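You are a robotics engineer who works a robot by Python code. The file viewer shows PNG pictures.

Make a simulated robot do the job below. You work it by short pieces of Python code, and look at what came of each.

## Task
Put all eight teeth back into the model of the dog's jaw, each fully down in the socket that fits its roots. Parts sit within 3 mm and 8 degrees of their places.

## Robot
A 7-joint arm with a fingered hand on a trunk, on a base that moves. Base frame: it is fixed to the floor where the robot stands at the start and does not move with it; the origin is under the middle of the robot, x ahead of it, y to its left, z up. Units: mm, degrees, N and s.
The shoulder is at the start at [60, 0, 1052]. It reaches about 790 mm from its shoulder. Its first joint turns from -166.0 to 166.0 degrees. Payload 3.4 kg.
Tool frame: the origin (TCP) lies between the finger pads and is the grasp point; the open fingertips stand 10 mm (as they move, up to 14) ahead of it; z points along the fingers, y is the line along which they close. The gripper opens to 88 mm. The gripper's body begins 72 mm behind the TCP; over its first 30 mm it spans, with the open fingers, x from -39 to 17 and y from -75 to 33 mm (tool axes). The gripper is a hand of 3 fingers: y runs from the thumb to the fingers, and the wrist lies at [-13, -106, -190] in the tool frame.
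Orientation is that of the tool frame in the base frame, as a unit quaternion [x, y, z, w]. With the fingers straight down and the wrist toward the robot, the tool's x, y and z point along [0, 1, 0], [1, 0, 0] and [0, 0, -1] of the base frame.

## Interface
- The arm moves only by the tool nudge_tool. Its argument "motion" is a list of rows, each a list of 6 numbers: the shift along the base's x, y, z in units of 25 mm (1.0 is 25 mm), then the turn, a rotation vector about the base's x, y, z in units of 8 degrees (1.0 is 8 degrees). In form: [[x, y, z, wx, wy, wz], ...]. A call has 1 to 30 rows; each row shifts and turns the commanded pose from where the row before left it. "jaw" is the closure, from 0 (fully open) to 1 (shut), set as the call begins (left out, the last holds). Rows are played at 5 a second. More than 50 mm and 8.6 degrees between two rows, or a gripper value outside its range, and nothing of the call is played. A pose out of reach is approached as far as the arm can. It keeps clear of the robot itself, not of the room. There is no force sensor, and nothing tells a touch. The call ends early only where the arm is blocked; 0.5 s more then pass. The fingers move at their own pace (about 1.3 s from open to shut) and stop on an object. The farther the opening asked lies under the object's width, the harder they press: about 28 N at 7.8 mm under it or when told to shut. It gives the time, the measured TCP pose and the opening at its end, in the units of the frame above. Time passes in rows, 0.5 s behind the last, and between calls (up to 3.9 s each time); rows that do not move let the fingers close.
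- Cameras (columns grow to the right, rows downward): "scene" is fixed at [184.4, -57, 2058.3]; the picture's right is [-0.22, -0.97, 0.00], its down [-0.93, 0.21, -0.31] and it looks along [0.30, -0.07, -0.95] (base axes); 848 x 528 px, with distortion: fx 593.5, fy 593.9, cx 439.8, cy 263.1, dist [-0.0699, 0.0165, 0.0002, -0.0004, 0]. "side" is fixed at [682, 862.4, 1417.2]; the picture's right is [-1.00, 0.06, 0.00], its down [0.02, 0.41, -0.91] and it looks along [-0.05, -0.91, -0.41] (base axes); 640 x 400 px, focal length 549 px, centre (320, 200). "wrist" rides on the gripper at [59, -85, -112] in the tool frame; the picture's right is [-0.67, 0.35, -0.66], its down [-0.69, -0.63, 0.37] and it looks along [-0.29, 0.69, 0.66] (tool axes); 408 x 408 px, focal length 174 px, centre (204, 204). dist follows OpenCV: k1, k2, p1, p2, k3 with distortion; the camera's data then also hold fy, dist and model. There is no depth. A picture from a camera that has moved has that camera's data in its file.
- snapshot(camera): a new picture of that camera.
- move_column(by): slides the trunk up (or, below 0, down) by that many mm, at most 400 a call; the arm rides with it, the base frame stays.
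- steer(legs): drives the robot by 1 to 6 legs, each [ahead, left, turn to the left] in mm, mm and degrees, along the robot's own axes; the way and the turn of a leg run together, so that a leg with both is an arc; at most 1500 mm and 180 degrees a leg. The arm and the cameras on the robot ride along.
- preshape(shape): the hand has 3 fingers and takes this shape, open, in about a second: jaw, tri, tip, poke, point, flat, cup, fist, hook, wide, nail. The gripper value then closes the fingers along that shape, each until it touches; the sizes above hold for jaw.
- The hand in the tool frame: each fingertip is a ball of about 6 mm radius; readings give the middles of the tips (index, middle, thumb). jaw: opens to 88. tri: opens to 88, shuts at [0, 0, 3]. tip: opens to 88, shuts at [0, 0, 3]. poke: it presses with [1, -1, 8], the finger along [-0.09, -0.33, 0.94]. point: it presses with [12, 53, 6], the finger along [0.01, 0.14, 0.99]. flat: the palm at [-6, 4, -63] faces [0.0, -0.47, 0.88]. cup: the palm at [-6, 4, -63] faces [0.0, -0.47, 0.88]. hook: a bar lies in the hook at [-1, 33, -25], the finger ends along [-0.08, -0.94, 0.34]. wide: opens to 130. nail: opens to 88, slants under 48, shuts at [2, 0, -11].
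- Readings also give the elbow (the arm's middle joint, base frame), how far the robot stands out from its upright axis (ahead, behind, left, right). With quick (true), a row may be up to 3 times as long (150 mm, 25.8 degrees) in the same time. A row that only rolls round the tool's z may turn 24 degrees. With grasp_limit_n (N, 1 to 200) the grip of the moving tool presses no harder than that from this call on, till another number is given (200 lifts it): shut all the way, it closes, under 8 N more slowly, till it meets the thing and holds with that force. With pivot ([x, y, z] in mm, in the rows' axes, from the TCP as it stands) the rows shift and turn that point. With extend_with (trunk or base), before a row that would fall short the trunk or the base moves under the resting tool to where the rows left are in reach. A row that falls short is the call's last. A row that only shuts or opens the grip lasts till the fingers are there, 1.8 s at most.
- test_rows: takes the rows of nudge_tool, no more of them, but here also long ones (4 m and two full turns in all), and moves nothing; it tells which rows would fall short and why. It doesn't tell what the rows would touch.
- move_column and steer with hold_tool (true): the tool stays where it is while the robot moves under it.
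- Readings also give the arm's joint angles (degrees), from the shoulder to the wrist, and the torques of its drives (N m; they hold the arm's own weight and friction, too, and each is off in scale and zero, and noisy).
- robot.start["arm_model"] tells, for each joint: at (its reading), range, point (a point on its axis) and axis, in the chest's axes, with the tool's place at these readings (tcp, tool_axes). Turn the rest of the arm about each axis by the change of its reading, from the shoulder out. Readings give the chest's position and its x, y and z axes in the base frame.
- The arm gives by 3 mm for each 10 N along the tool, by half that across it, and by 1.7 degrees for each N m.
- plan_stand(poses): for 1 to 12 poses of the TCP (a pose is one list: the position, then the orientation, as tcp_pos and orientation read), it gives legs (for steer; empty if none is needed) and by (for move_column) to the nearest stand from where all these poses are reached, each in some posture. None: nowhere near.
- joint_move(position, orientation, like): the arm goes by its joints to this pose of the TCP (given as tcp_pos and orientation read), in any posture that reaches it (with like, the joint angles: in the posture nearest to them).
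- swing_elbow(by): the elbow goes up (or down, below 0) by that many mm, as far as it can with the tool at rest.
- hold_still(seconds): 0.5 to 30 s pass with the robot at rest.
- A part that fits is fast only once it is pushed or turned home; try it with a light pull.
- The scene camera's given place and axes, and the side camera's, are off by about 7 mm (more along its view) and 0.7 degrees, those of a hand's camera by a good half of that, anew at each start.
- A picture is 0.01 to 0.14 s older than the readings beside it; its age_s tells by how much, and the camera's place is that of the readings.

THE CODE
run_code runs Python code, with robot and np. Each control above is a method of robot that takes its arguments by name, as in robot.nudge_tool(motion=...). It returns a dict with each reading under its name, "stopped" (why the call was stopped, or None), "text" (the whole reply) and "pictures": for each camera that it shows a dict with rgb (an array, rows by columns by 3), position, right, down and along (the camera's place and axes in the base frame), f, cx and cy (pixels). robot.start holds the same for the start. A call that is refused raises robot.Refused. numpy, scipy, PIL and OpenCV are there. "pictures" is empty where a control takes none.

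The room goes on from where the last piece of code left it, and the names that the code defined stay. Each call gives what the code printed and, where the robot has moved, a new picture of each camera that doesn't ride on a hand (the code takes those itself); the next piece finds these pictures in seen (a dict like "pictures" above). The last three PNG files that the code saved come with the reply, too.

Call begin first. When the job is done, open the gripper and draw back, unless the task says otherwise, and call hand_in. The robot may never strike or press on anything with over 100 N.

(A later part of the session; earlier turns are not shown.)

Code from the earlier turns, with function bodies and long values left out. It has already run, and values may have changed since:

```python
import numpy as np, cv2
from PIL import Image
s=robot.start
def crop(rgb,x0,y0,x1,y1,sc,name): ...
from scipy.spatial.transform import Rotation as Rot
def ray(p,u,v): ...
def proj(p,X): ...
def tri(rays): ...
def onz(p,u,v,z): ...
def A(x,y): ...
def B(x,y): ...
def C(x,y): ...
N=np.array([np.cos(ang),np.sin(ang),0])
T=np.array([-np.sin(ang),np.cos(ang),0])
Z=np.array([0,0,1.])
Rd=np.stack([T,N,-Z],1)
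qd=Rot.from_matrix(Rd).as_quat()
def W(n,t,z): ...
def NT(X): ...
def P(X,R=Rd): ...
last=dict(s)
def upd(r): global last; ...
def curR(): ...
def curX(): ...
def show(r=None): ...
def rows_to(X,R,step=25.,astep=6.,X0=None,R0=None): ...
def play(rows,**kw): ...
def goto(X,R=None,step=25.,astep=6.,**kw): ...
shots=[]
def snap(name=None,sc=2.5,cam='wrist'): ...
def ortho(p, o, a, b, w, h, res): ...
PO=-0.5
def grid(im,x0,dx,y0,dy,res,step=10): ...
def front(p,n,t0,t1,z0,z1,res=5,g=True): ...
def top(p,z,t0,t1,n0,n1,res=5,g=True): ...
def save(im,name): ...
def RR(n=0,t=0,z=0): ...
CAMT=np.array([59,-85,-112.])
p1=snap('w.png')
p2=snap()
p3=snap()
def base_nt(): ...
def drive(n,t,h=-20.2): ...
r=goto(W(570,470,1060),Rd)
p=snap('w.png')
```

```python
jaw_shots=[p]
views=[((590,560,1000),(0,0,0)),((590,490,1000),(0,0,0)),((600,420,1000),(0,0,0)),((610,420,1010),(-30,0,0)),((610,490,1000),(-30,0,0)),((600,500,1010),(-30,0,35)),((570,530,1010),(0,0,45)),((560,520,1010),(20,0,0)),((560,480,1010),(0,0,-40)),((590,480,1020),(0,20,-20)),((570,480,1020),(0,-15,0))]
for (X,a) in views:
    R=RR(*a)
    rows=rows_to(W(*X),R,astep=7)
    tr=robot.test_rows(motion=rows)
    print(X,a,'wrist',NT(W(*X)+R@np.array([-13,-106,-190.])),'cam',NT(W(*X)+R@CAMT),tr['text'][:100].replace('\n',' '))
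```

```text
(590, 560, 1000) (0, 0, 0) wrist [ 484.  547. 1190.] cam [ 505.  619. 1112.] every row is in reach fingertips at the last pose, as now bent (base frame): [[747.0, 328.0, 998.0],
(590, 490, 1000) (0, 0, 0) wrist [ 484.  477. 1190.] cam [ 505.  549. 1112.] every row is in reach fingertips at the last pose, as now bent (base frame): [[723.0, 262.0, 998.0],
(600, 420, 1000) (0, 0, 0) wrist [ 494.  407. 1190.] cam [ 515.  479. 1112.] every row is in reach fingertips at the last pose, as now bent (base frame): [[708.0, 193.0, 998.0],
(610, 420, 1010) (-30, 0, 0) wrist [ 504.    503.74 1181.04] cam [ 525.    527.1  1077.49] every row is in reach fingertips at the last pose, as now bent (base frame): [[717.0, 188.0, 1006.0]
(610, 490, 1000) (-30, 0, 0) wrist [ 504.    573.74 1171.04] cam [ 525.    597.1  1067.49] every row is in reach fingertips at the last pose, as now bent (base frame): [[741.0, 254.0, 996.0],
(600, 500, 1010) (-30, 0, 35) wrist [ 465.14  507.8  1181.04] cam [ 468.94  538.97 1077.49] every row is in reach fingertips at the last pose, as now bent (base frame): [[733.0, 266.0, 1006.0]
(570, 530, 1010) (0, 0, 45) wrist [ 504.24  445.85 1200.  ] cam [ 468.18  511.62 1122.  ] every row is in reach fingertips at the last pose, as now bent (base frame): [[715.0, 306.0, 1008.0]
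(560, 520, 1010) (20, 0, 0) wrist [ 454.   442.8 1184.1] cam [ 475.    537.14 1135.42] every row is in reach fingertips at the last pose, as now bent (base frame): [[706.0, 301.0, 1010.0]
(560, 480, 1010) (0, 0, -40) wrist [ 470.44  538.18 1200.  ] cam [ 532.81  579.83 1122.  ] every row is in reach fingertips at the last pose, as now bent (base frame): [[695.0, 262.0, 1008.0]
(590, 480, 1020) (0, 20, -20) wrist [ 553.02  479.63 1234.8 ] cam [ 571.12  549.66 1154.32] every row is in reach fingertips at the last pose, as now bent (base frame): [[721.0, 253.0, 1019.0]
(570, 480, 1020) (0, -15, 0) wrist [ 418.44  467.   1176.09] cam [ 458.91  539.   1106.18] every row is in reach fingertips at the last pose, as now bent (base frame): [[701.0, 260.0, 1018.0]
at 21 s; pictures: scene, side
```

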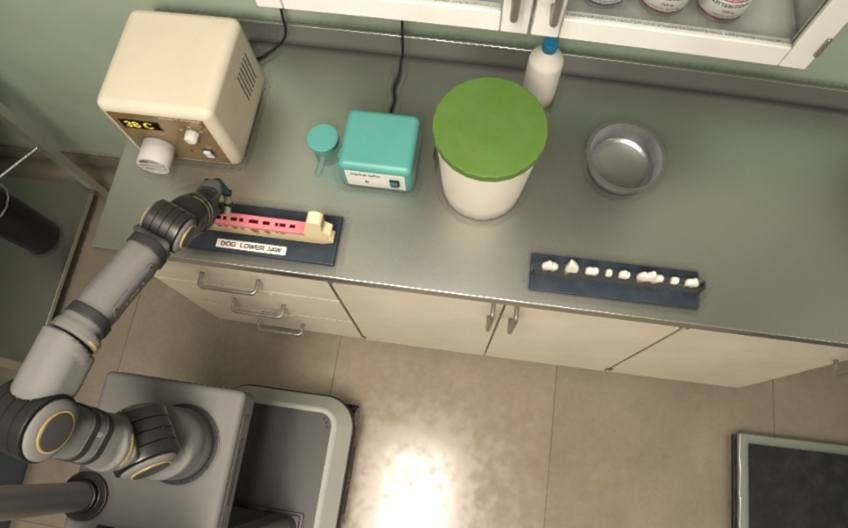

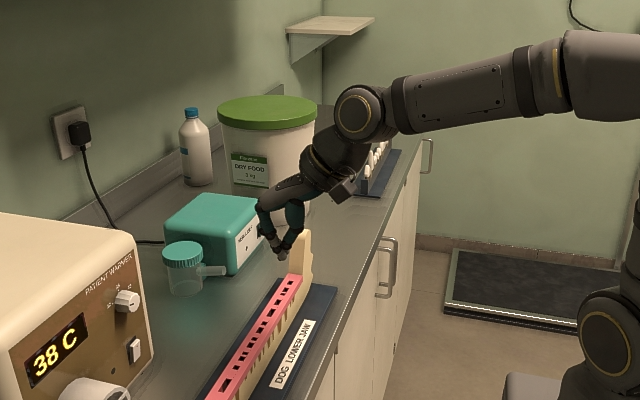

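```python
ZR=[[0.]*6]
for (X,a) in views:
    r=play(rows_to(W(*X),RR(*a),astep=6)+ZR*3);show()
    if r.get('stopped'):break
    jaw_shots.append(snap())
ims=[q['rgb'] for q in jaw_shots]
while len(ims)%4:ims.append(np.zeros_like(ims[0]))
save(np.vstack([np.hstack(ims[i:i+4]) for i in range(0,len(ims),4)]),'w.png')
save(np.vstack([top(q,950,330,640,575,615,3.5) for q in jaw_shots]),'a.png')
```

```text
t=22.4 ntz [590.22 560.9  999.7 ] rot vs Rd [-0.07 -0.09 -0.  ] w 0.0 base [261.7, 442.9, -20.0] q [48.2, 4.5, 57.1, 116.5, -19.9, 25.3, 22.8]
t=23.7 ntz [ 591.6  489.7 1001.5] rot vs Rd [ 0.09 -0.07 -0.  ] w 0.0 base [261.7, 442.9, -20.0] q [59.7, 4.4, 55.9, 116.3, -1.5, 24.1, -3.9]
t=25.0 ntz [ 599.84  419.21 1000.2 ] rot vs Rd [-0.22  0.29 -0.  ] w 0.0 base [261.7, 443.0, -20.0] q [69.8, 12.8, 58.3, 110.8, -3.6, 26.7, -12.9]
t=26.7 ntz [ 609.14  419.43 1009.8 ] rot vs Rd [-29.97  -0.43  -0.11] w 0.0 base [261.7, 442.9, -20.0] q [38.2, 8.6, 40.1, 113.5, -61.5, 33.1, 35.1]
t=28.2 ntz [ 611.37  492.71 1001.  ] rot vs Rd [-30.06   0.06   0.05] w 0.0 base [261.7, 442.9, -20.0] q [28.1, 12.3, 42.5, 111.9, -66.5, 42.9, 46.3]
t=30.2 ntz [ 599.78  500.17 1008.5 ] rot vs Rd [-29.01  -8.89  34.44] w 0.0 base [261.7, 442.9, -20.0] q [40.3, -1.4, 39.9, 122.4, 9.1, 12.8, -53.4]
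t=32.0 ntz [ 567.33  529.89 1009.7 ] rot vs Rd [ 0.15 -0.39 44.85] w 0.0 base [261.7, 442.9, -20.0] q [42.4, 7.1, 34.1, 110.5, 36.6, 46.2, -76.0]
t=34.5 ntz [ 561.85  519.56 1008.3 ] rot vs Rd [20.3   0.31 -0.16] w 0.0 base [261.7, 442.9, -20.0] q [43.0, -1.8, 30.3, 122.2, 47.7, 34.0, -40.2]
t=36.8 ntz [ 560.79  479.   1010.3 ] rot vs Rd [ -0.1    0.07 -39.53] w 0.0 base [261.7, 442.9, -20.0] q [82.1, -12.4, 81.7, 118.5, -19.9, 36.6, 55.3]
t=38.7 ntz [ 590.89  480.91 1019.3 ] rot vs Rd [  3.72  19.71 -20.  ] w 0.0 base [261.7, 442.9, -20.0] q [137.5, -22.4, 122.6, 93.6, 19.0, 57.8, 2.3]
t=40.7 ntz [ 568.53  479.4  1022.7 ] rot vs Rd [ -0.5  -14.78   0.08] w 0.0 base [261.7, 442.9, -20.0] q [135.7, 16.0, 131.8, 132.1, -39.4, 8.6, 27.8]
at 41 s; pictures: scene, side, w.png, a.png
```

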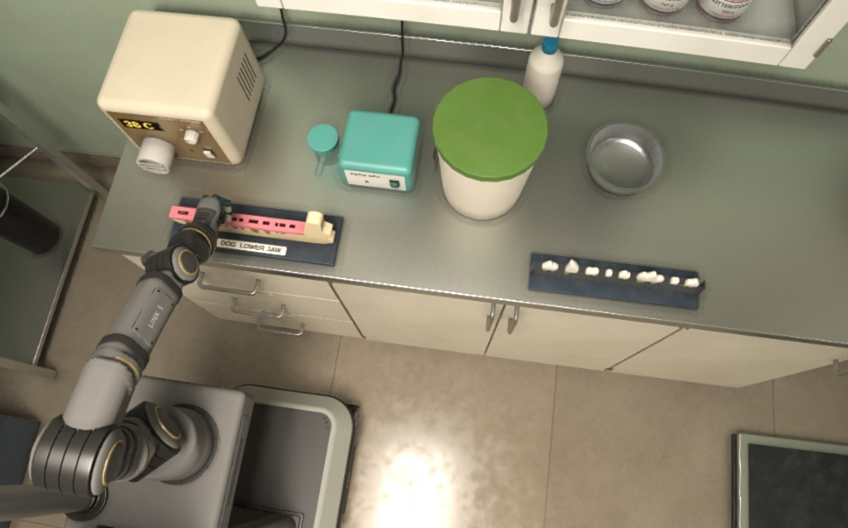

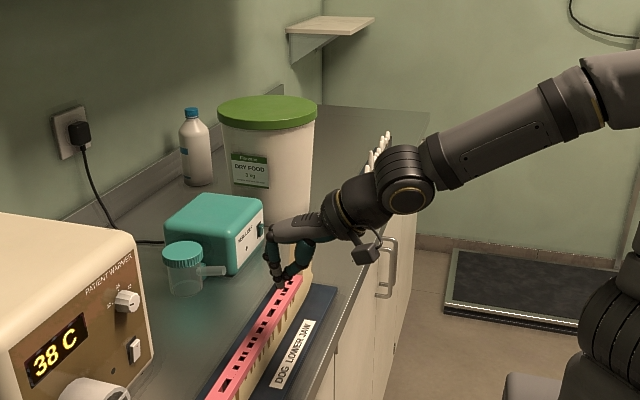

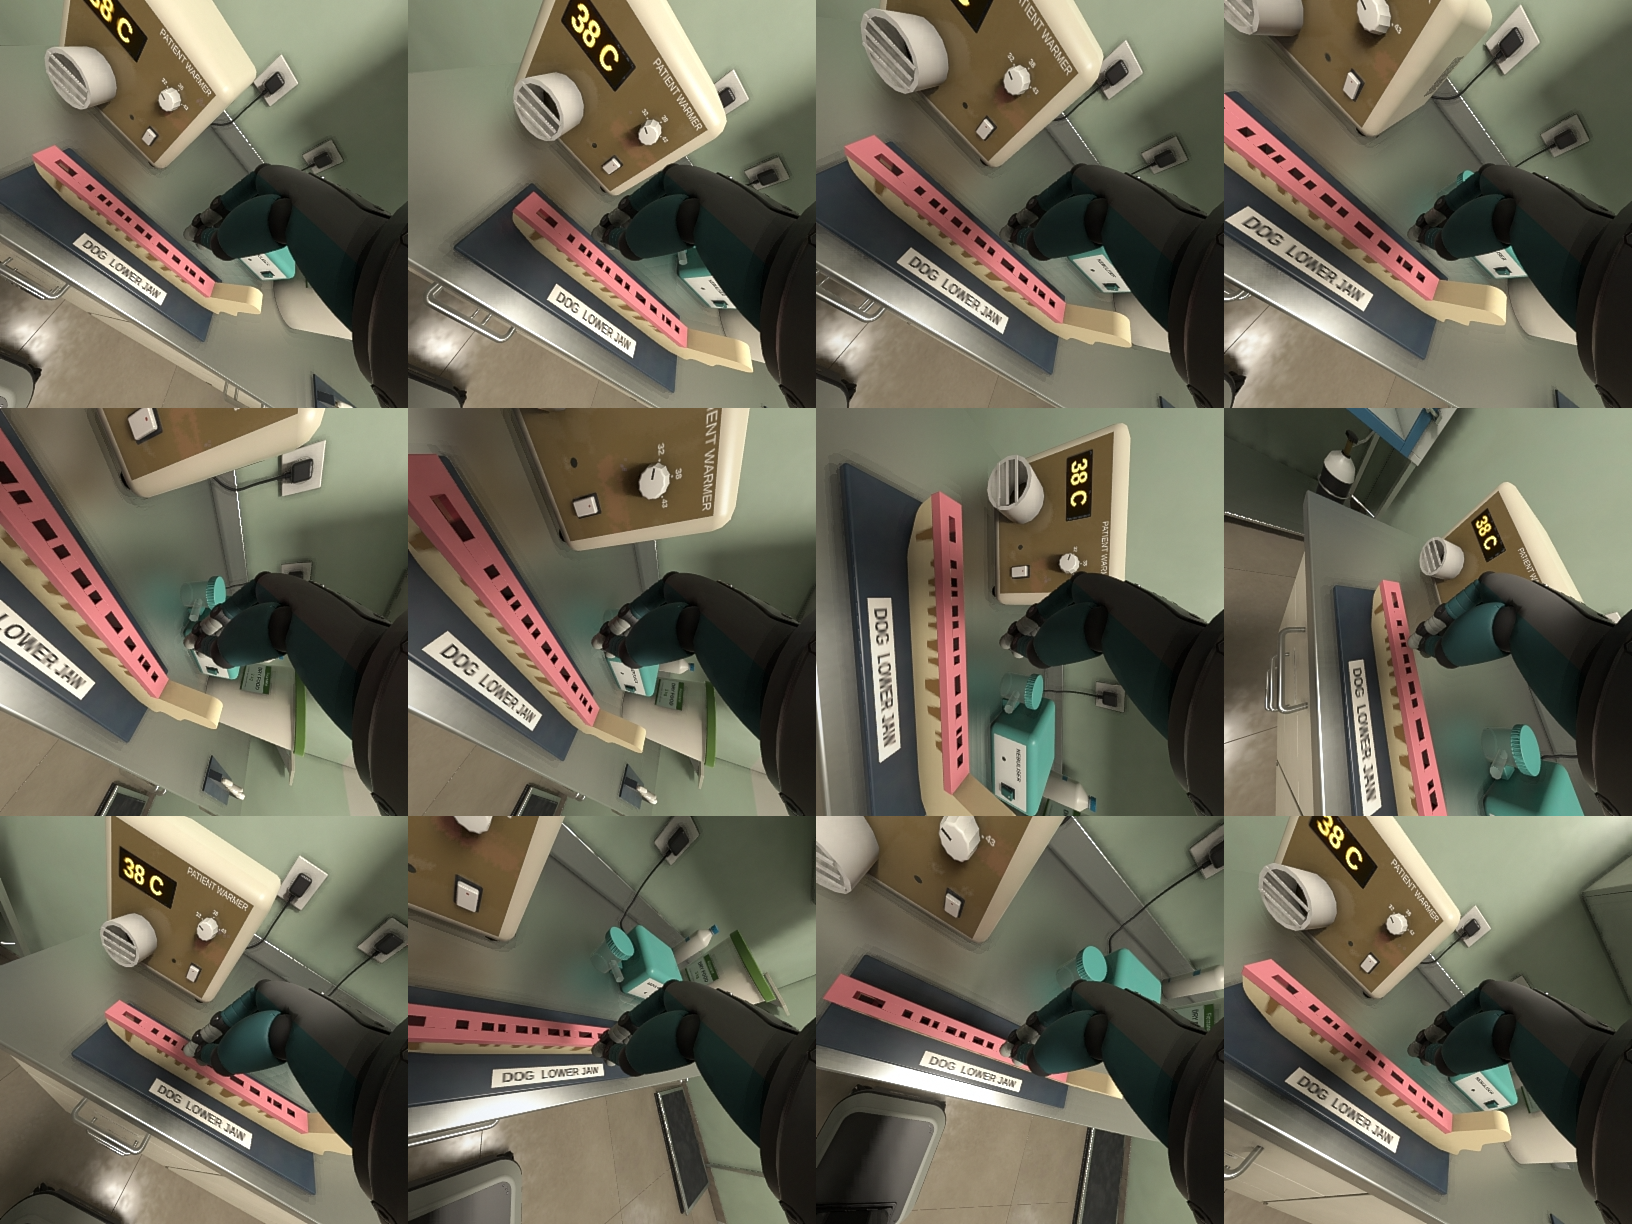

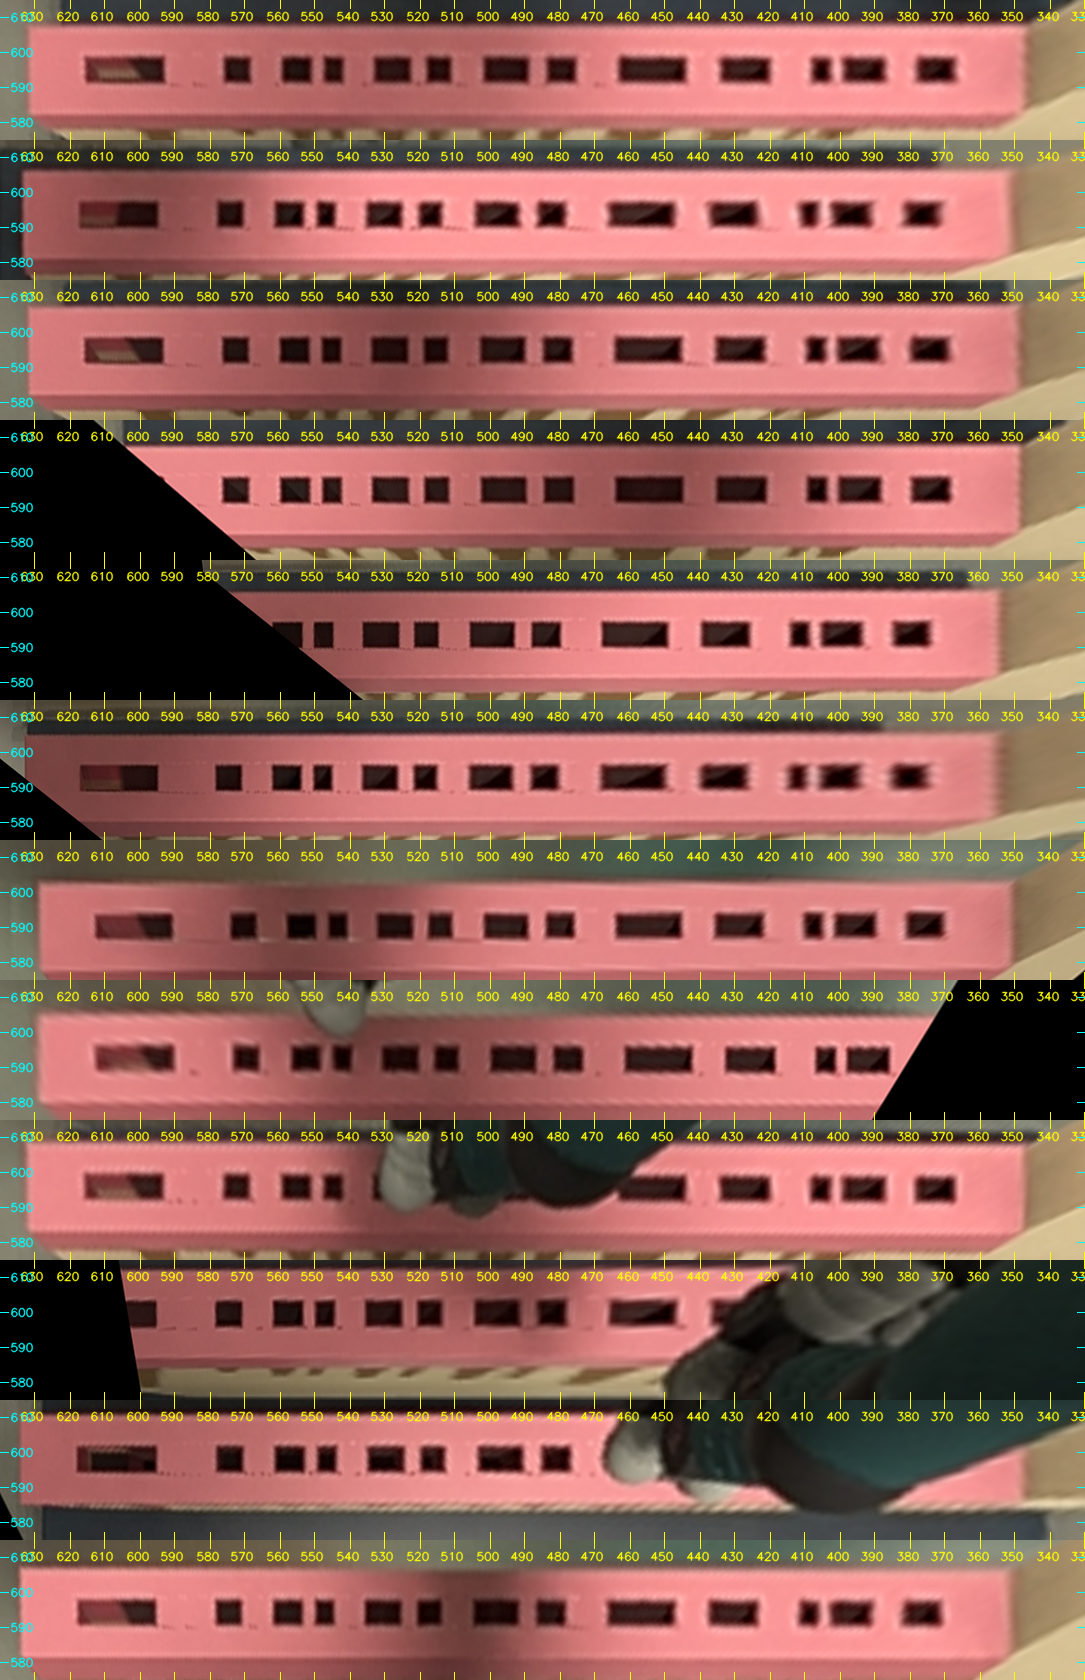

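```python
for q in jaw_shots[:12]:
    Rc=np.stack([q['right'],q['down'],q['along']],1)
    print(q['R'].T@(q['position']-q['tcp']),Rot.from_matrix(q['R'].T@Rc).as_rotvec(degrees=True))
from scipy import ndimage as ndi
from scipy.optimize import least_squares
# nominal socket edges (t high, t low), from view 0
SK0=np.array([[615.5,593],[576,568.5],[559.5,551],[547.5,542],[533,522.7],[518,511],[502,489],[484,475.3],[463.3,444.3],[434.3,420],[408,402.7],[399.3,387.3],[378,367]])
def lin(im):return (im.astype(float)/255)
def extract(p,z=950,res=5,sk=SK0,nc=594.5,search=9):
    t0,t1,n0,n1=330,640,570,620
    im=top(p,z,t0,t1,n0,n1,res,g=False).astype(float)
    red=im[...,0]; pink=(im[...,0]-im[...,1]>35)&(im[...,0]>110)
    tt=t1-(np.arange(im.shape[1])+.5)/res; nn=n1-(np.arange(im.shape[0])+.5)/res
    dark=(red<80)&(im[...,0]>=im[...,1])&(im.sum(2)>0)
    lab,k=ndi.label(dark)
    bl=[]
    for i,sl in enumerate(ndi.find_objects(lab)):
        h=(sl[0].stop-sl[0].start)/res;w=(sl[1].stop-sl[1].start)/res
        if 5.5<h<9.5 and 3.5<w<21 and (lab[sl]==i+1).mean()>0.75:
            a,b,c,d=sl[0].start-2*res,sl[0].stop+2*res,sl[1].start-int(1.6*res),sl[1].stop+int(1.6*res)
            if a<0 or c<0 or b>=im.shape[0] or d>=im.shape[1]:continue
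            ring=np.r_[pink[a,c:d],pink[b,c:d],pink[a:b,c],pink[a:b,d]]
            if ring.mean()<0.9:continue
            # subpixel edges
            def edges(pr,co):
                m=len(pr)//2;lo=np.percentile(pr,20)
                out=[]
                for half,cc in ((pr[:m+1][::-1],co[:m+1][::-1]),(pr[m:],co[m:])):
                    hi=half[-3:].mean();th=(lo+hi)/2
                    j=np.where(half<th)[0].max()
                    if j+1>=len(half):return None
                    f=(th-half[j])/(half[j+1]-half[j]);out.append(cc[j]+f*(cc[j+1]-cc[j]))
                return out
            et=edges(red[sl[0].start+2*res:sl[0].stop-2*res,c:d+1].mean(0),tt[c:d+1])
            mw=max(1,int((sl[1].stop-sl[1].start)*0.25))
            en=edges(red[a:b+1,sl[1].start+mw:sl[1].stop-mw].mean(1),nn[a:b+1])
            if et and en:bl.append(et+en)
    bl=np.array(bl)
    if len(bl)==0:return []
    best=None
    for sh in np.arange(-search,search,.5):
        D=np.abs(bl[:,None,:2]-sk[None]-sh).sum(2);c=np.minimum(D.min(1),6).sum()
        if best is None or c<best[0]:best=(c,sh,D)
    D=best[2];obs=[]
    for b,drow in zip(bl,D):
        j=int(drow.argmin())
        if drow[j]<7 and j>0 and abs((b[0]-b[1])-(sk[j,0]-sk[j,1]))<2:
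            pts=[W(b[2],b[0],z),W(b[3],b[0],z),W(b[2],b[1],z),W(b[3],b[1],z)]
            obs.append((j,proj(p,pts),b))
    return obs
OBS=[extract(q) for q in jaw_shots]
for o in OBS:print([j for j,_,_ in o])
print(np.array([b for j,_,b in OBS[2]]))
```

```text
[  58.09  -85.95 -111.5 ] [-41.57  46.97 130.78]
[  61.16  -85.77 -111.91] [-41.59  46.93 130.72]
[  58.86  -84.23 -110.9 ] [-41.77  46.89 130.63]
[  58.85  -84.18 -111.3 ] [-41.3   46.89 130.8 ]
[  61.52  -83.33 -113.55] [-41.53  46.62 130.74]
[  59.01  -85.45 -111.91] [-41.49  46.82 130.74]
[  58.49  -85.16 -111.63] [-41.64  46.77 130.86]
[  57.94  -83.51 -111.91] [-41.53  46.69 130.94]
[  59.28  -84.44 -112.76] [-41.49  46.81 130.64]
[  60.75  -84.08 -112.37] [-41.71  46.91 130.77]
[  60.2   -85.5  -113.31] [-41.57  46.66 130.69]
[  60.46  -82.75 -111.64] [-41.45  46.75 130.98]
[2, 4, 5, 6, 1, 3, 7, 8, 9, 12]
[1, 2, 3, 4, 6, 8, 5, 7]
[4, 5, 6, 1, 2, 3, 7, 8, 9, 10, 11, 12]
[7, 8, 9, 4, 5, 6, 1, 2, 3, 10, 11, 12]
[3, 4, 5, 6, 7, 8, 9, 10, 11, 12]
[1, 2, 3, 4, 5, 6, 7, 8]
[2, 3, 1, 4, 5, 10, 6, 7, 8]
[4, 2, 5, 6, 1, 7, 8, 9, 10, 11]
[3, 1, 2, 9, 11, 12]
[6, 5, 7, 1, 2, 3, 4, 8]
[1, 2, 3, 4, 5, 6, 7]
[2, 4, 7, 1, 3, 8]
[[533.8  523.38 598.65 591.33]
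 [518.87 512.05 598.54 591.31]
 [502.7  489.92 598.59 591.33]
 [576.4  568.98 598.57 591.3 ]
 [559.88 551.62 598.53 591.31]
 [547.99 542.54 598.52 591.32]
 [484.69 476.51 598.65 591.38]
 [464.22 445.36 598.58 591.38]
 [435.17 421.59 598.52 591.48]
 [409.1  404.46 598.49 591.68]
 [400.04 389.15 598.53 591.65]
 [379.19 369.33 598.29 591.74]]
at 41 s; pictures: none, as the robot has not moved
```

```python
RCT=Rot.from_matrix([q['R'].T@np.stack([q['right'],q['down'],q['along']],1) for q in shots if q['cam']=='wrist']).mean().as_matrix()
print(RCT.T, np.mean([q['R'].T@(q['position']-q['tcp']) for q in shots],0))
def toolpose(q):
    Rc=np.stack([q['right'],q['down'],q['along']],1)
    Rc=Rot.from_matrix(Rc).as_matrix()
    R1=Rc@RCT.T; X1=q['position']-R1@CAMT
    R=Rot.from_matrix([R1,q['R']]).mean().as_matrix()
    return (X1+q['tcp'])/2,R
def rv(w):return Rot.from_rotvec(w,degrees=True).as_matrix()
def camof(X,R,cal,f=174.1):
    Rc=R@rv(cal[3:6])@RCT
    return dict(position=X+R@(CAMT+cal[:3]),right=Rc[:,0],down=Rc[:,1],along=Rc[:,2],f=f,cx=204.,cy=204.)
def pj(c,X):
    X=np.atleast_2d(X)-c['position'];z=X@c['along']
    return np.stack([X@c['right']/z*c['f']+c['cx'],X@c['down']/z*c['f']+c['cy']],1)
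TP=[toolpose(q) for q in jaw_shots]
def jawpts(jp,sk,wd,j):
    # jp: n,z,yaw(deg) ; about t=480
    a=np.radians(jp[2]);Tj=T*np.cos(a)-N*np.sin(a);Nj=N*np.cos(a)+T*np.sin(a)
    o=W(jp[0],480,jp[1])
    return np.array([o+Tj*(sk[j,k]-480)+Nj*sg*wd/2 for k in (0,1) for sg in (1,-1)])
def res(x,fitf=False):
    cal=x[:6];jp=x[6:9];wd=x[9];f=x[10];sk=x[11:37].reshape(13,2);dp=x[37:].reshape(-1,6)
    out=[cal[:3]/4,cal[3:]/0.5,[(f-174.1)/(2 if fitf else 0.01)],(sk[0]-SK0[0]),(dp/np.array([.6,.6,.6,.12,.12,.12])).ravel()]
    for (X,R),d,ob in zip(TP,dp,OBS):
        c=camof(X+d[:3],rv(d[3:])@R,cal,f)
        for j,uv,b in ob:out.append(((pj(c,jawpts(jp,sk,wd,j))-uv)/0.25).ravel())
    return np.concatenate(out)
x0=np.r_[np.zeros(6),595,950,0,7.2,174.1,SK0.ravel(),np.zeros(6*len(TP))]
for ff in (True,False):
    sol=least_squares(res,x0,kwargs=dict(fitf=ff),loss='soft_l1');x=sol.x
    sd=np.sqrt(np.diag(np.linalg.inv(sol.jac.T@sol.jac)))
    print('cal',x[:6],sd[:6]);print('jaw',x[6:11],sd[6:11]);print('rms',np.sqrt(np.mean(sol.fun**2)))
print(x[11:37].reshape(13,2),sd[13]);print(x[37:].reshape(-1,6))
print(robot.snapshot(camera='wrist')['text'])
```

```text
[[-0.67  0.35 -0.66]
 [-0.69 -0.63  0.37]
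 [-0.28  0.69  0.66]] [  59.55  -84.51 -111.88]
cal [-3.49  3.78  2.97  0.15 -0.25 -0.04] [0.82 0.74 0.81 0.13 0.13 0.21]
jaw [598.11 946.26   0.12   7.24 173.29] [0.6  0.86 0.21 0.05 0.63]
rms 0.5028728693954504
cal [-3.05  3.43  2.69  0.19 -0.29 -0.01] [0.75 0.7  0.79 0.13 0.13 0.21]
jaw [598.09 946.21   0.14   7.24 174.1 ] [0.61 0.86 0.22 0.05 0.01]
rms 0.5045067940353373
[[615.5  593.  ]
 [573.05 565.61]
 [556.46 548.1 ]
 [544.46 538.99]
 [530.14 519.7 ]
 [515.12 508.2 ]
 [498.74 485.88]
 [480.6  472.38]
 [459.92 440.8 ]
 [430.77 416.64]
 [404.52 399.21]
 [395.44 383.55]
 [373.97 363.71]] 0.653119750943535
[[ 0.1   0.79 -0.47  0.03 -0.01  0.  ]
 [ 0.55  0.33  0.08 -0.01 -0.02  0.  ]
 [ 0.02  0.03 -0.11  0.01 -0.   -0.  ]
 [-0.02  0.17  0.1   0.09 -0.01 -0.02]
 [ 0.36 -0.27  0.15 -0.01  0.02 -0.02]
 [ 0.29 -0.1  -0.26 -0.02  0.01 -0.02]
 [-0.53  0.03  0.14  0.09 -0.02 -0.1 ]
 [ 0.16 -0.17  0.29  0.01 -0.03  0.06]
 [-0.21 -0.06  0.49 -0.09  0.01  0.11]
 [-0.73  0.05  0.13 -0.03  0.04 -0.03]
 [-0.15  0.   -0.19 -0.01  0.01  0.05]
 [-0.02 -0.68 -0.38 -0.01 -0.02 -0.02]]
taken
at 41 s; pictures: none, as the robot has not moved
```

```python
CAL=x[:6].copy();JP=x[6:9].copy();SK=x[11:37].reshape(13,2).copy()
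def cp(q,d=None,cal=None):
    X,R=toolpose(q)
    if d is not None:X=X+d[:3];R=rv(d[3:])@R
    c=camof(X,R,CAL if cal is None else cal);c['rgb']=q['rgb'];c['tcp']=X;c['R']=R;return c
JC=[cp(q,d) for q,d in zip(jaw_shots,x[37:].reshape(-1,6))]
save(np.vstack([front(JC[i],586.5,330,640,890,960,4.5) for i in (2,4,6,11)]),'a.png')
save(np.vstack([np.hstack([top(JC[i],946.2,560,640,575,620,9) for i in pr]) for pr in ((1,5),(6,7),(2,10))]),'b.png')
```

```text
at 41 s; pictures: a.png, b.png
```

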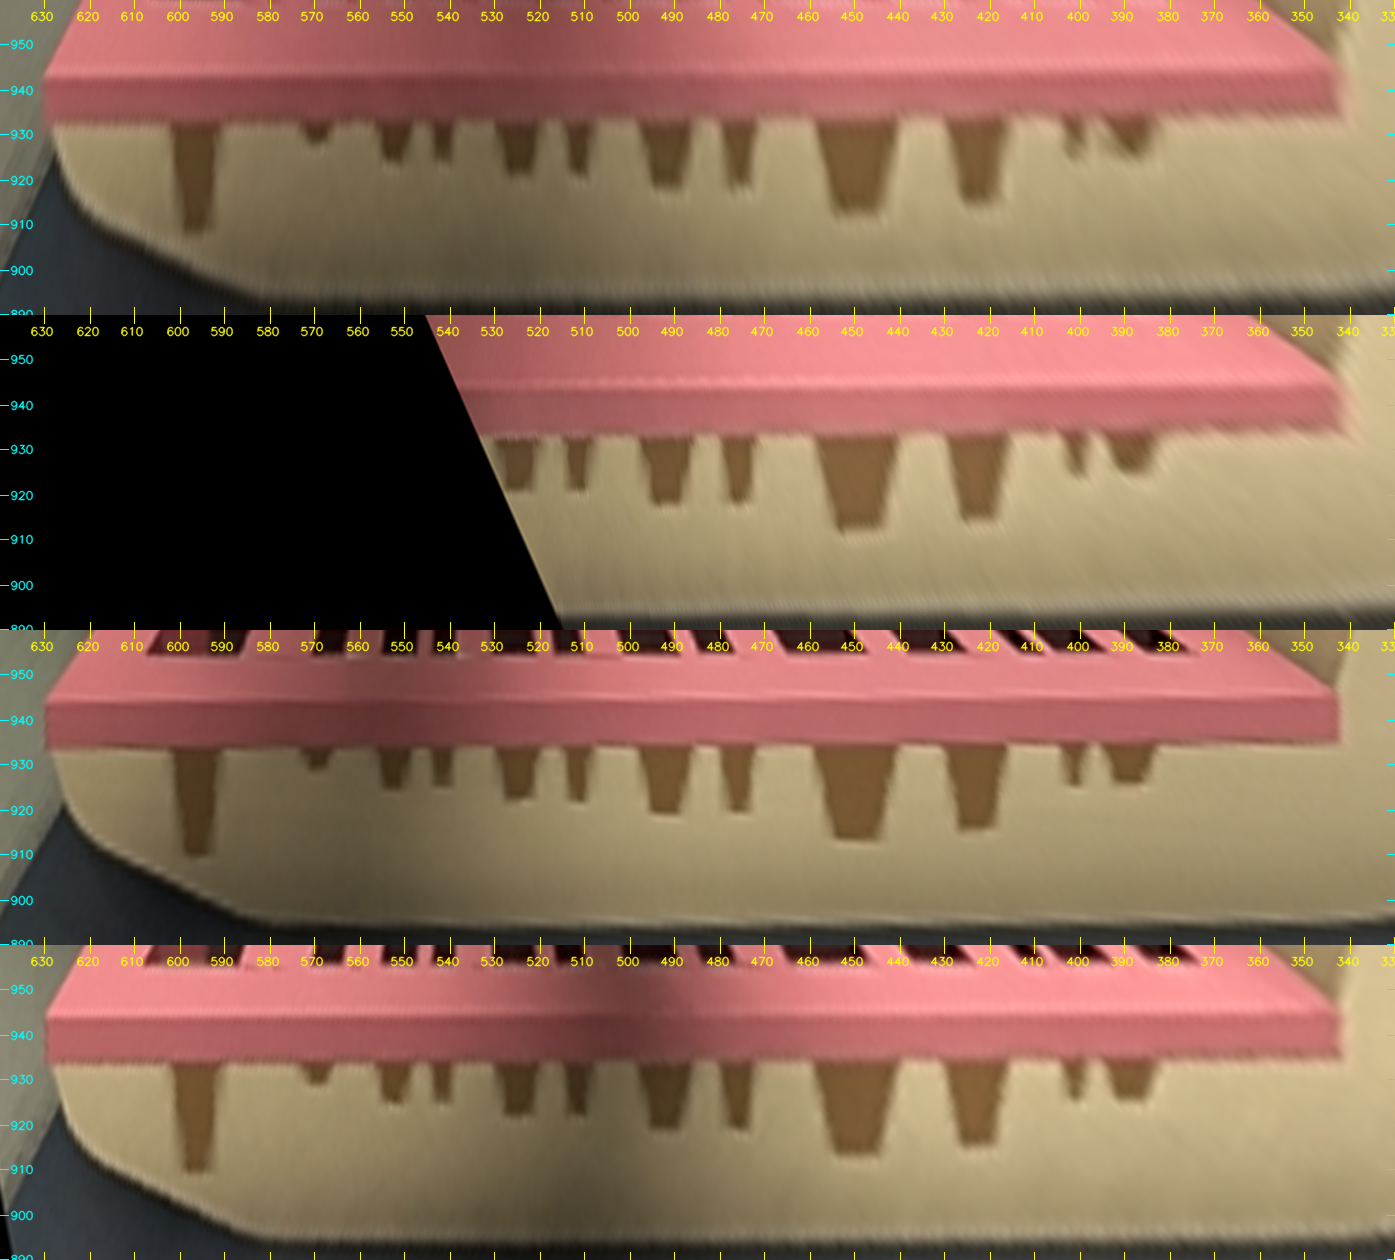

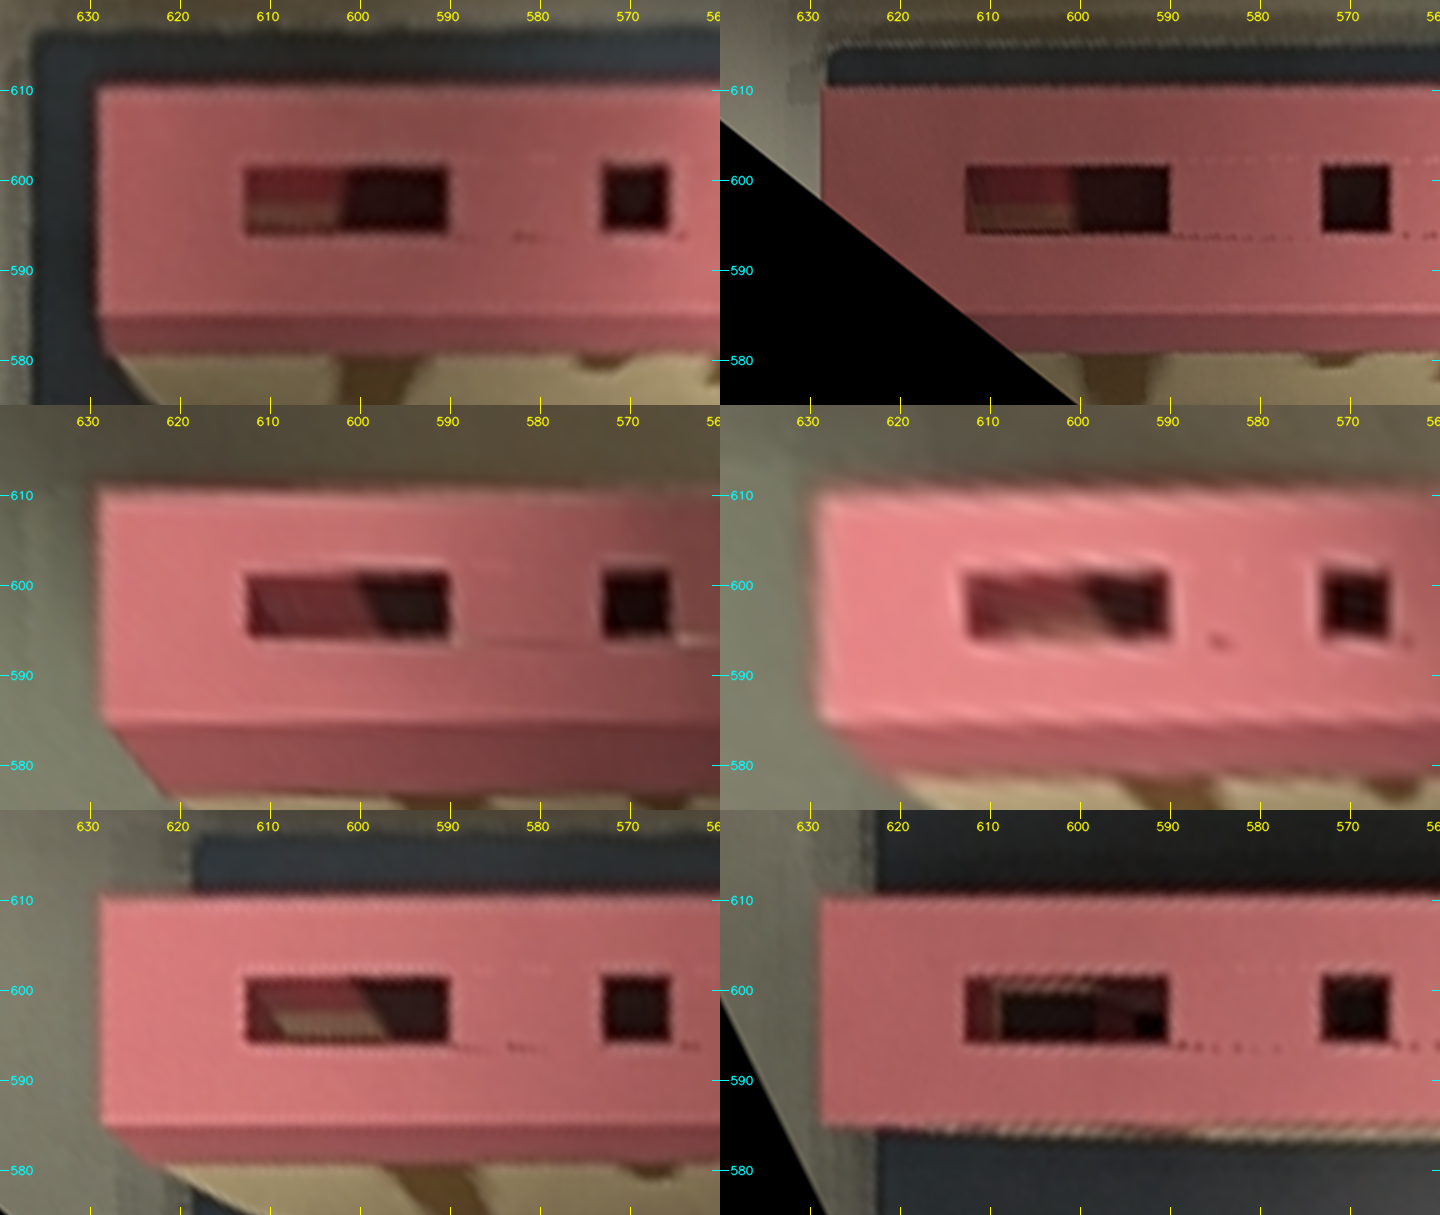

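```python
AM=s['arm_model'];AQ=np.array(AM['at']);AP=np.array(AM['point']);AA=np.array(AM['axis']);AA/=np.linalg.norm(AA,axis=1)[:,None]
ART=Rot.from_matrix(np.array(AM['tool_axes']).T).as_matrix();LIM=np.array(AM['range'])
def fk(q,cpos,cR):
    R=np.eye(3);o=np.zeros(3);pts=[]
    for i in range(7):
        pts.append(R@AP[i]+o)
        Ri=rv(AA[i]*(q[i]-AQ[i]));o=R@(AP[i]-Ri@AP[i])+o;R=R@Ri
    X=R@np.array(AM['tcp'])+o
    return cpos+cR@X,cR@R@ART,np.array([cpos+cR@p_ for p_ in pts])
def chest(r=None):
    r=r or last;return np.array(r['chest position']),Rot.from_matrix(np.array(r['chest axes']).T).as_matrix()
X_,R_,pts=fk(last['joint angles'],*chest());print(X_-curX(),Rot.from_matrix(R_@curR().T).as_rotvec(degrees=True))
def ik(X,R,cpos,cR,q0,wq=0.02):
    q0=np.array(q0,float)
    def f(q):
        a,b,_=fk(q,cpos,cR);return np.r_[a-X,Rot.from_matrix(b@R.T).as_rotvec(degrees=True)*4,(q-q0)*wq]
    so=least_squares(f,np.clip(q0,LIM[:,0]+1,LIM[:,1]-1),bounds=(LIM[:,0],LIM[:,1]))
    return so.x,np.linalg.norm(so.fun[:6])
cRn=np.stack([N,T,Z],1)
for bn,bz in ((90,1051),(150,1051),(150,1110)):
  for dt in (-250,-120,120,250):
    cpos=W(bn,-300+dt,bz);out=[]
    for sg in (1,-1):
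        q=np.array([0,0,0,110,0,35,0.])
        for a in np.linspace(0,180,7):
            q,e=ik(W(590,-300,1030),RR(z=sg*a),cpos,cRn,q*np.array([1,1,0.5,1,1,1,1]))
        q2,e2=ik(W(590,-300,940),RR(z=180),cpos,cRn,q)
        print(bn,bz,dt,sg,q.round(0),round(e,1),q2.round(0),round(e2,1))
```

```text
[ 0.45 -1.45 -0.33] [ 0.12 -0.04 -0.11]
90 1051 -250 1 [ -18.   57.   25.   32.   -0.  115. -143.] 50.3 [ -21.   70.   21.   23.   -0.  115. -146.] 29.3
90 1051 -250 -1 [-56.  58. -71.  59.  57. 115. 172.] 93.9 [-55.  70. -74.  57.  68. 115. 172.] 72.0
90 1051 -120 1 [  -6.   47.   17.   48.   -0.  115. -159.] 32.0 [  -9.   61.   13.   39.   -0.  115. -161.] 4.6
90 1051 -120 -1 [-40.  49. -53.  59.  36. 115. 172.] 50.8 [-38.  63. -57.  54.  46. 115. 172.] 24.2
90 1051 120 1 [  35.   48.   48.   58.  -32.  115. -172.] 44.7 [  33.   62.   52.   53.  -41.  115. -172.] 17.2
90 1051 120 -1 [  4.  46. -15.  50.  -0. 115. 162.] 29.9 [  7.  60. -11.  41.   0. 115. 165.] 2.0
90 1051 250 1 [  53.   57.   69.   59.  -55.  115. -172.] 84.5 [  52.   69.   72.   57.  -65.  115. -172.] 61.8
90 1051 250 -1 [ 15.  55. -25.  36.  -0. 115. 145.] 44.0 [ 18.  68. -20.  27.  -0. 115. 149.] 22.1
150 1051 -250 1 [ -16.   51.   31.   43.    0.  115. -138.] 18.1 [ -18.   61.   29.   42.   -3.  110. -141.] 0.0
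150 1051 -250 -1 [-66.  54. -74.  71.  54. 115. 172.] 75.4 [-64.  67. -74.  70.  64. 115. 172.] 50.7
150 1051 -120 1 [  -2.   40.   23.   61.    0.  115. -155.] 3.7 [  -2.   45.   22.   69.   -2.  103. -157.] 0.0
150 1051 -120 -1 [-50.  44. -58.  72.  34. 115. 172.] 28.4 [-47.  57. -58.  69.  42. 114. 172.] 0.0
150 1051 120 1 [  45.   42.   54.   72.  -29.  115. -172.] 21.2 [  42.   52.   50.   72.  -34.  110. -172.] 0.0
150 1051 120 -1 [  1.  38. -20.  64.  -0. 115. 160.] 2.7 [  1.  43. -19.  72.   2. 102. 161.] 0.0
150 1051 250 1 [  63.   52.   71.   72.  -51.  115. -172.] 64.8 [  61.   66.   72.   70.  -61.  115. -172.] 39.1
150 1051 250 -1 [ 13.  49. -30.  48.  -0. 115. 141.] 13.2 [ 13.  57. -28.  51.   3. 107. 144.] 0.0
150 1110 -250 1 [ -20.   60.   24.   38.    2.  115. -141.] 0.3 [ -19.   64.   22.   46.    0.  103. -145.] 0.0
150 1110 -250 -1 [-65.  62. -74.  70.  60. 115. 172.] 58.0 [-63.  76. -76.  68.  72. 115. 172.] 40.7
150 1110 -120 1 [ -11.   41.    8.   67.    6.  107. -162.] 0.0 [ -11.   49.    7.   72.    5.   95. -164.] 0.0
150 1110 -120 -1 [132. -53. 121.  70.  40. 115. 172.] 6.8 [134. -62. 126.  72.  44. 107. 171.] 0.0
150 1110 120 1 [  43.   51.   53.   70.  -34.  114. -172.] 0.0 [  42.   58.   50.   74.  -38.  104. -170.] 0.0
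150 1110 120 -1 [ 10.  40.  -5.  70.  -6. 107. 166.] 0.0 [ 10.  47.  -4.  74.  -5.  95. 168.] 0.0
150 1110 250 1 [  62.   61.   72.   71.  -57.  115. -172.] 46.7 [  60.   75.   74.   68.  -69.  115. -172.] 28.6
150 1110 250 -1 [ 20.  53. -14.  47.  -8. 112. 148.] 0.0 [ 20.  59. -13.  54.  -6. 100. 151.] 0.0
at 41 s; pictures: none, as the robot has not moved
```

```python
r=goto(W(500,500,1150),Rd);show()
qn,e=ik(W(520,500,1150),Rd,*chest(),[0,0,0,110,0,35,0]);print(qn,e)
r=upd(robot.joint_move(position=[float(a) for a in W(520,500,1150)],orientation=[float(a) for a in qd],like=[float(a) for a in qn]));show()
def zoomtcp(p,sc=6,box=(140,150,270,320)):
    x0,y0,x1,y1=box
    return cv2.resize(p['rgb'][y0:y1,x0:x1],None,fx=sc,fy=sc,interpolation=cv2.INTER_CUBIC)
CT=camof(np.zeros(3),np.eye(3),CAL)
def marktips(p,sc=4,box=(140,150,270,320)):
    im=zoomtcp(p,sc,box).copy()
    for tp in p['tips']:
        uv=pj(CT,np.array(tp))[0];d=(np.array(tp)-CT['position'])@CT['along']
        cv2.circle(im,(int((uv[0]-box[0])*sc),int((uv[1]-box[1])*sc)),int(6*174/d*sc),(255,0,0),1)
    return im
hs=[]
for shp in ('jaw','tri','tip'):
    r=upd(robot.preshape(shape=shp))
    row=[]
    for j in (0.6,0.86):
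        r=play(ZR*8,jaw=j);p=snap();print(shp,j,r['grip_width'],r['fingertips'],NT(curX()),NT(toolpose(p)[0]));row.append(marktips(p))
    hs.append(np.vstack(row))
save(np.hstack(hs),'a.png')
```

```text
t=43.1 ntz [ 501.82  498.54 1148.5 ] rot vs Rd [ 0.35 -0.1  -0.16] w 0.0 base [261.7, 442.9, -20.0] q [125.3, 33.1, 140.8, 112.5, -33.2, 59.1, 22.4]
[  0.4  -18.13  -2.93 108.85   1.52  52.32  -4.03] 0.002522574410368493
t=46.9 ntz [ 520.05  500.24 1150.1 ] rot vs Rd [-0.09  0.07  0.25] w 0.0 base [261.7, 442.9, -20.0] q [0.5, -17.9, -3.2, 108.6, 1.8, 52.4, -4.6]
jaw 0.6 34.6 [[5.3, 22.8, 3.9], [-9.3, 23.5, 2.7], [0.2, -24.3, 3.0]] [ 520.11  500.37 1150.2 ] [ 520.54  500.41 1150.96]
jaw 0.86 11.8 [[4.7, 12.9, 2.7], [-9.1, 11.3, 3.4], [-0.1, -13.2, 3.4]] [ 520.15  500.28 1150.2 ] [ 520.56  500.36 1150.96]
tri 0.6 34.7 [[7.5, 22.9, 3.1], [-7.8, 24.4, 4.1], [-0.3, -23.8, 2.4]] [ 520.15  500.28 1150.2 ] [ 520.56  500.36 1150.96]
tri 0.86 10.8 [[7.8, 12.0, 4.2], [-8.0, 11.9, 2.6], [0.4, -14.3, 2.8]] [ 520.15  500.28 1150.2 ] [ 520.56  500.36 1150.96]
tip 0.6 33.7 [[0.4, 22.6, 3.8], [-7.4, -2.9, -40.2], [0.4, -24.1, 3.4]] [ 520.15  500.28 1150.2 ] [ 520.56  500.36 1150.96]
tip 0.86 11.8 [[1.0, 11.7, 3.1], [-7.1, -3.3, -39.5], [0.2, -12.6, 1.7]] [ 520.15  500.28 1150.2 ] [ 520.56  500.36 1150.96]
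at 66 s; pictures: scene, side, a.png
```

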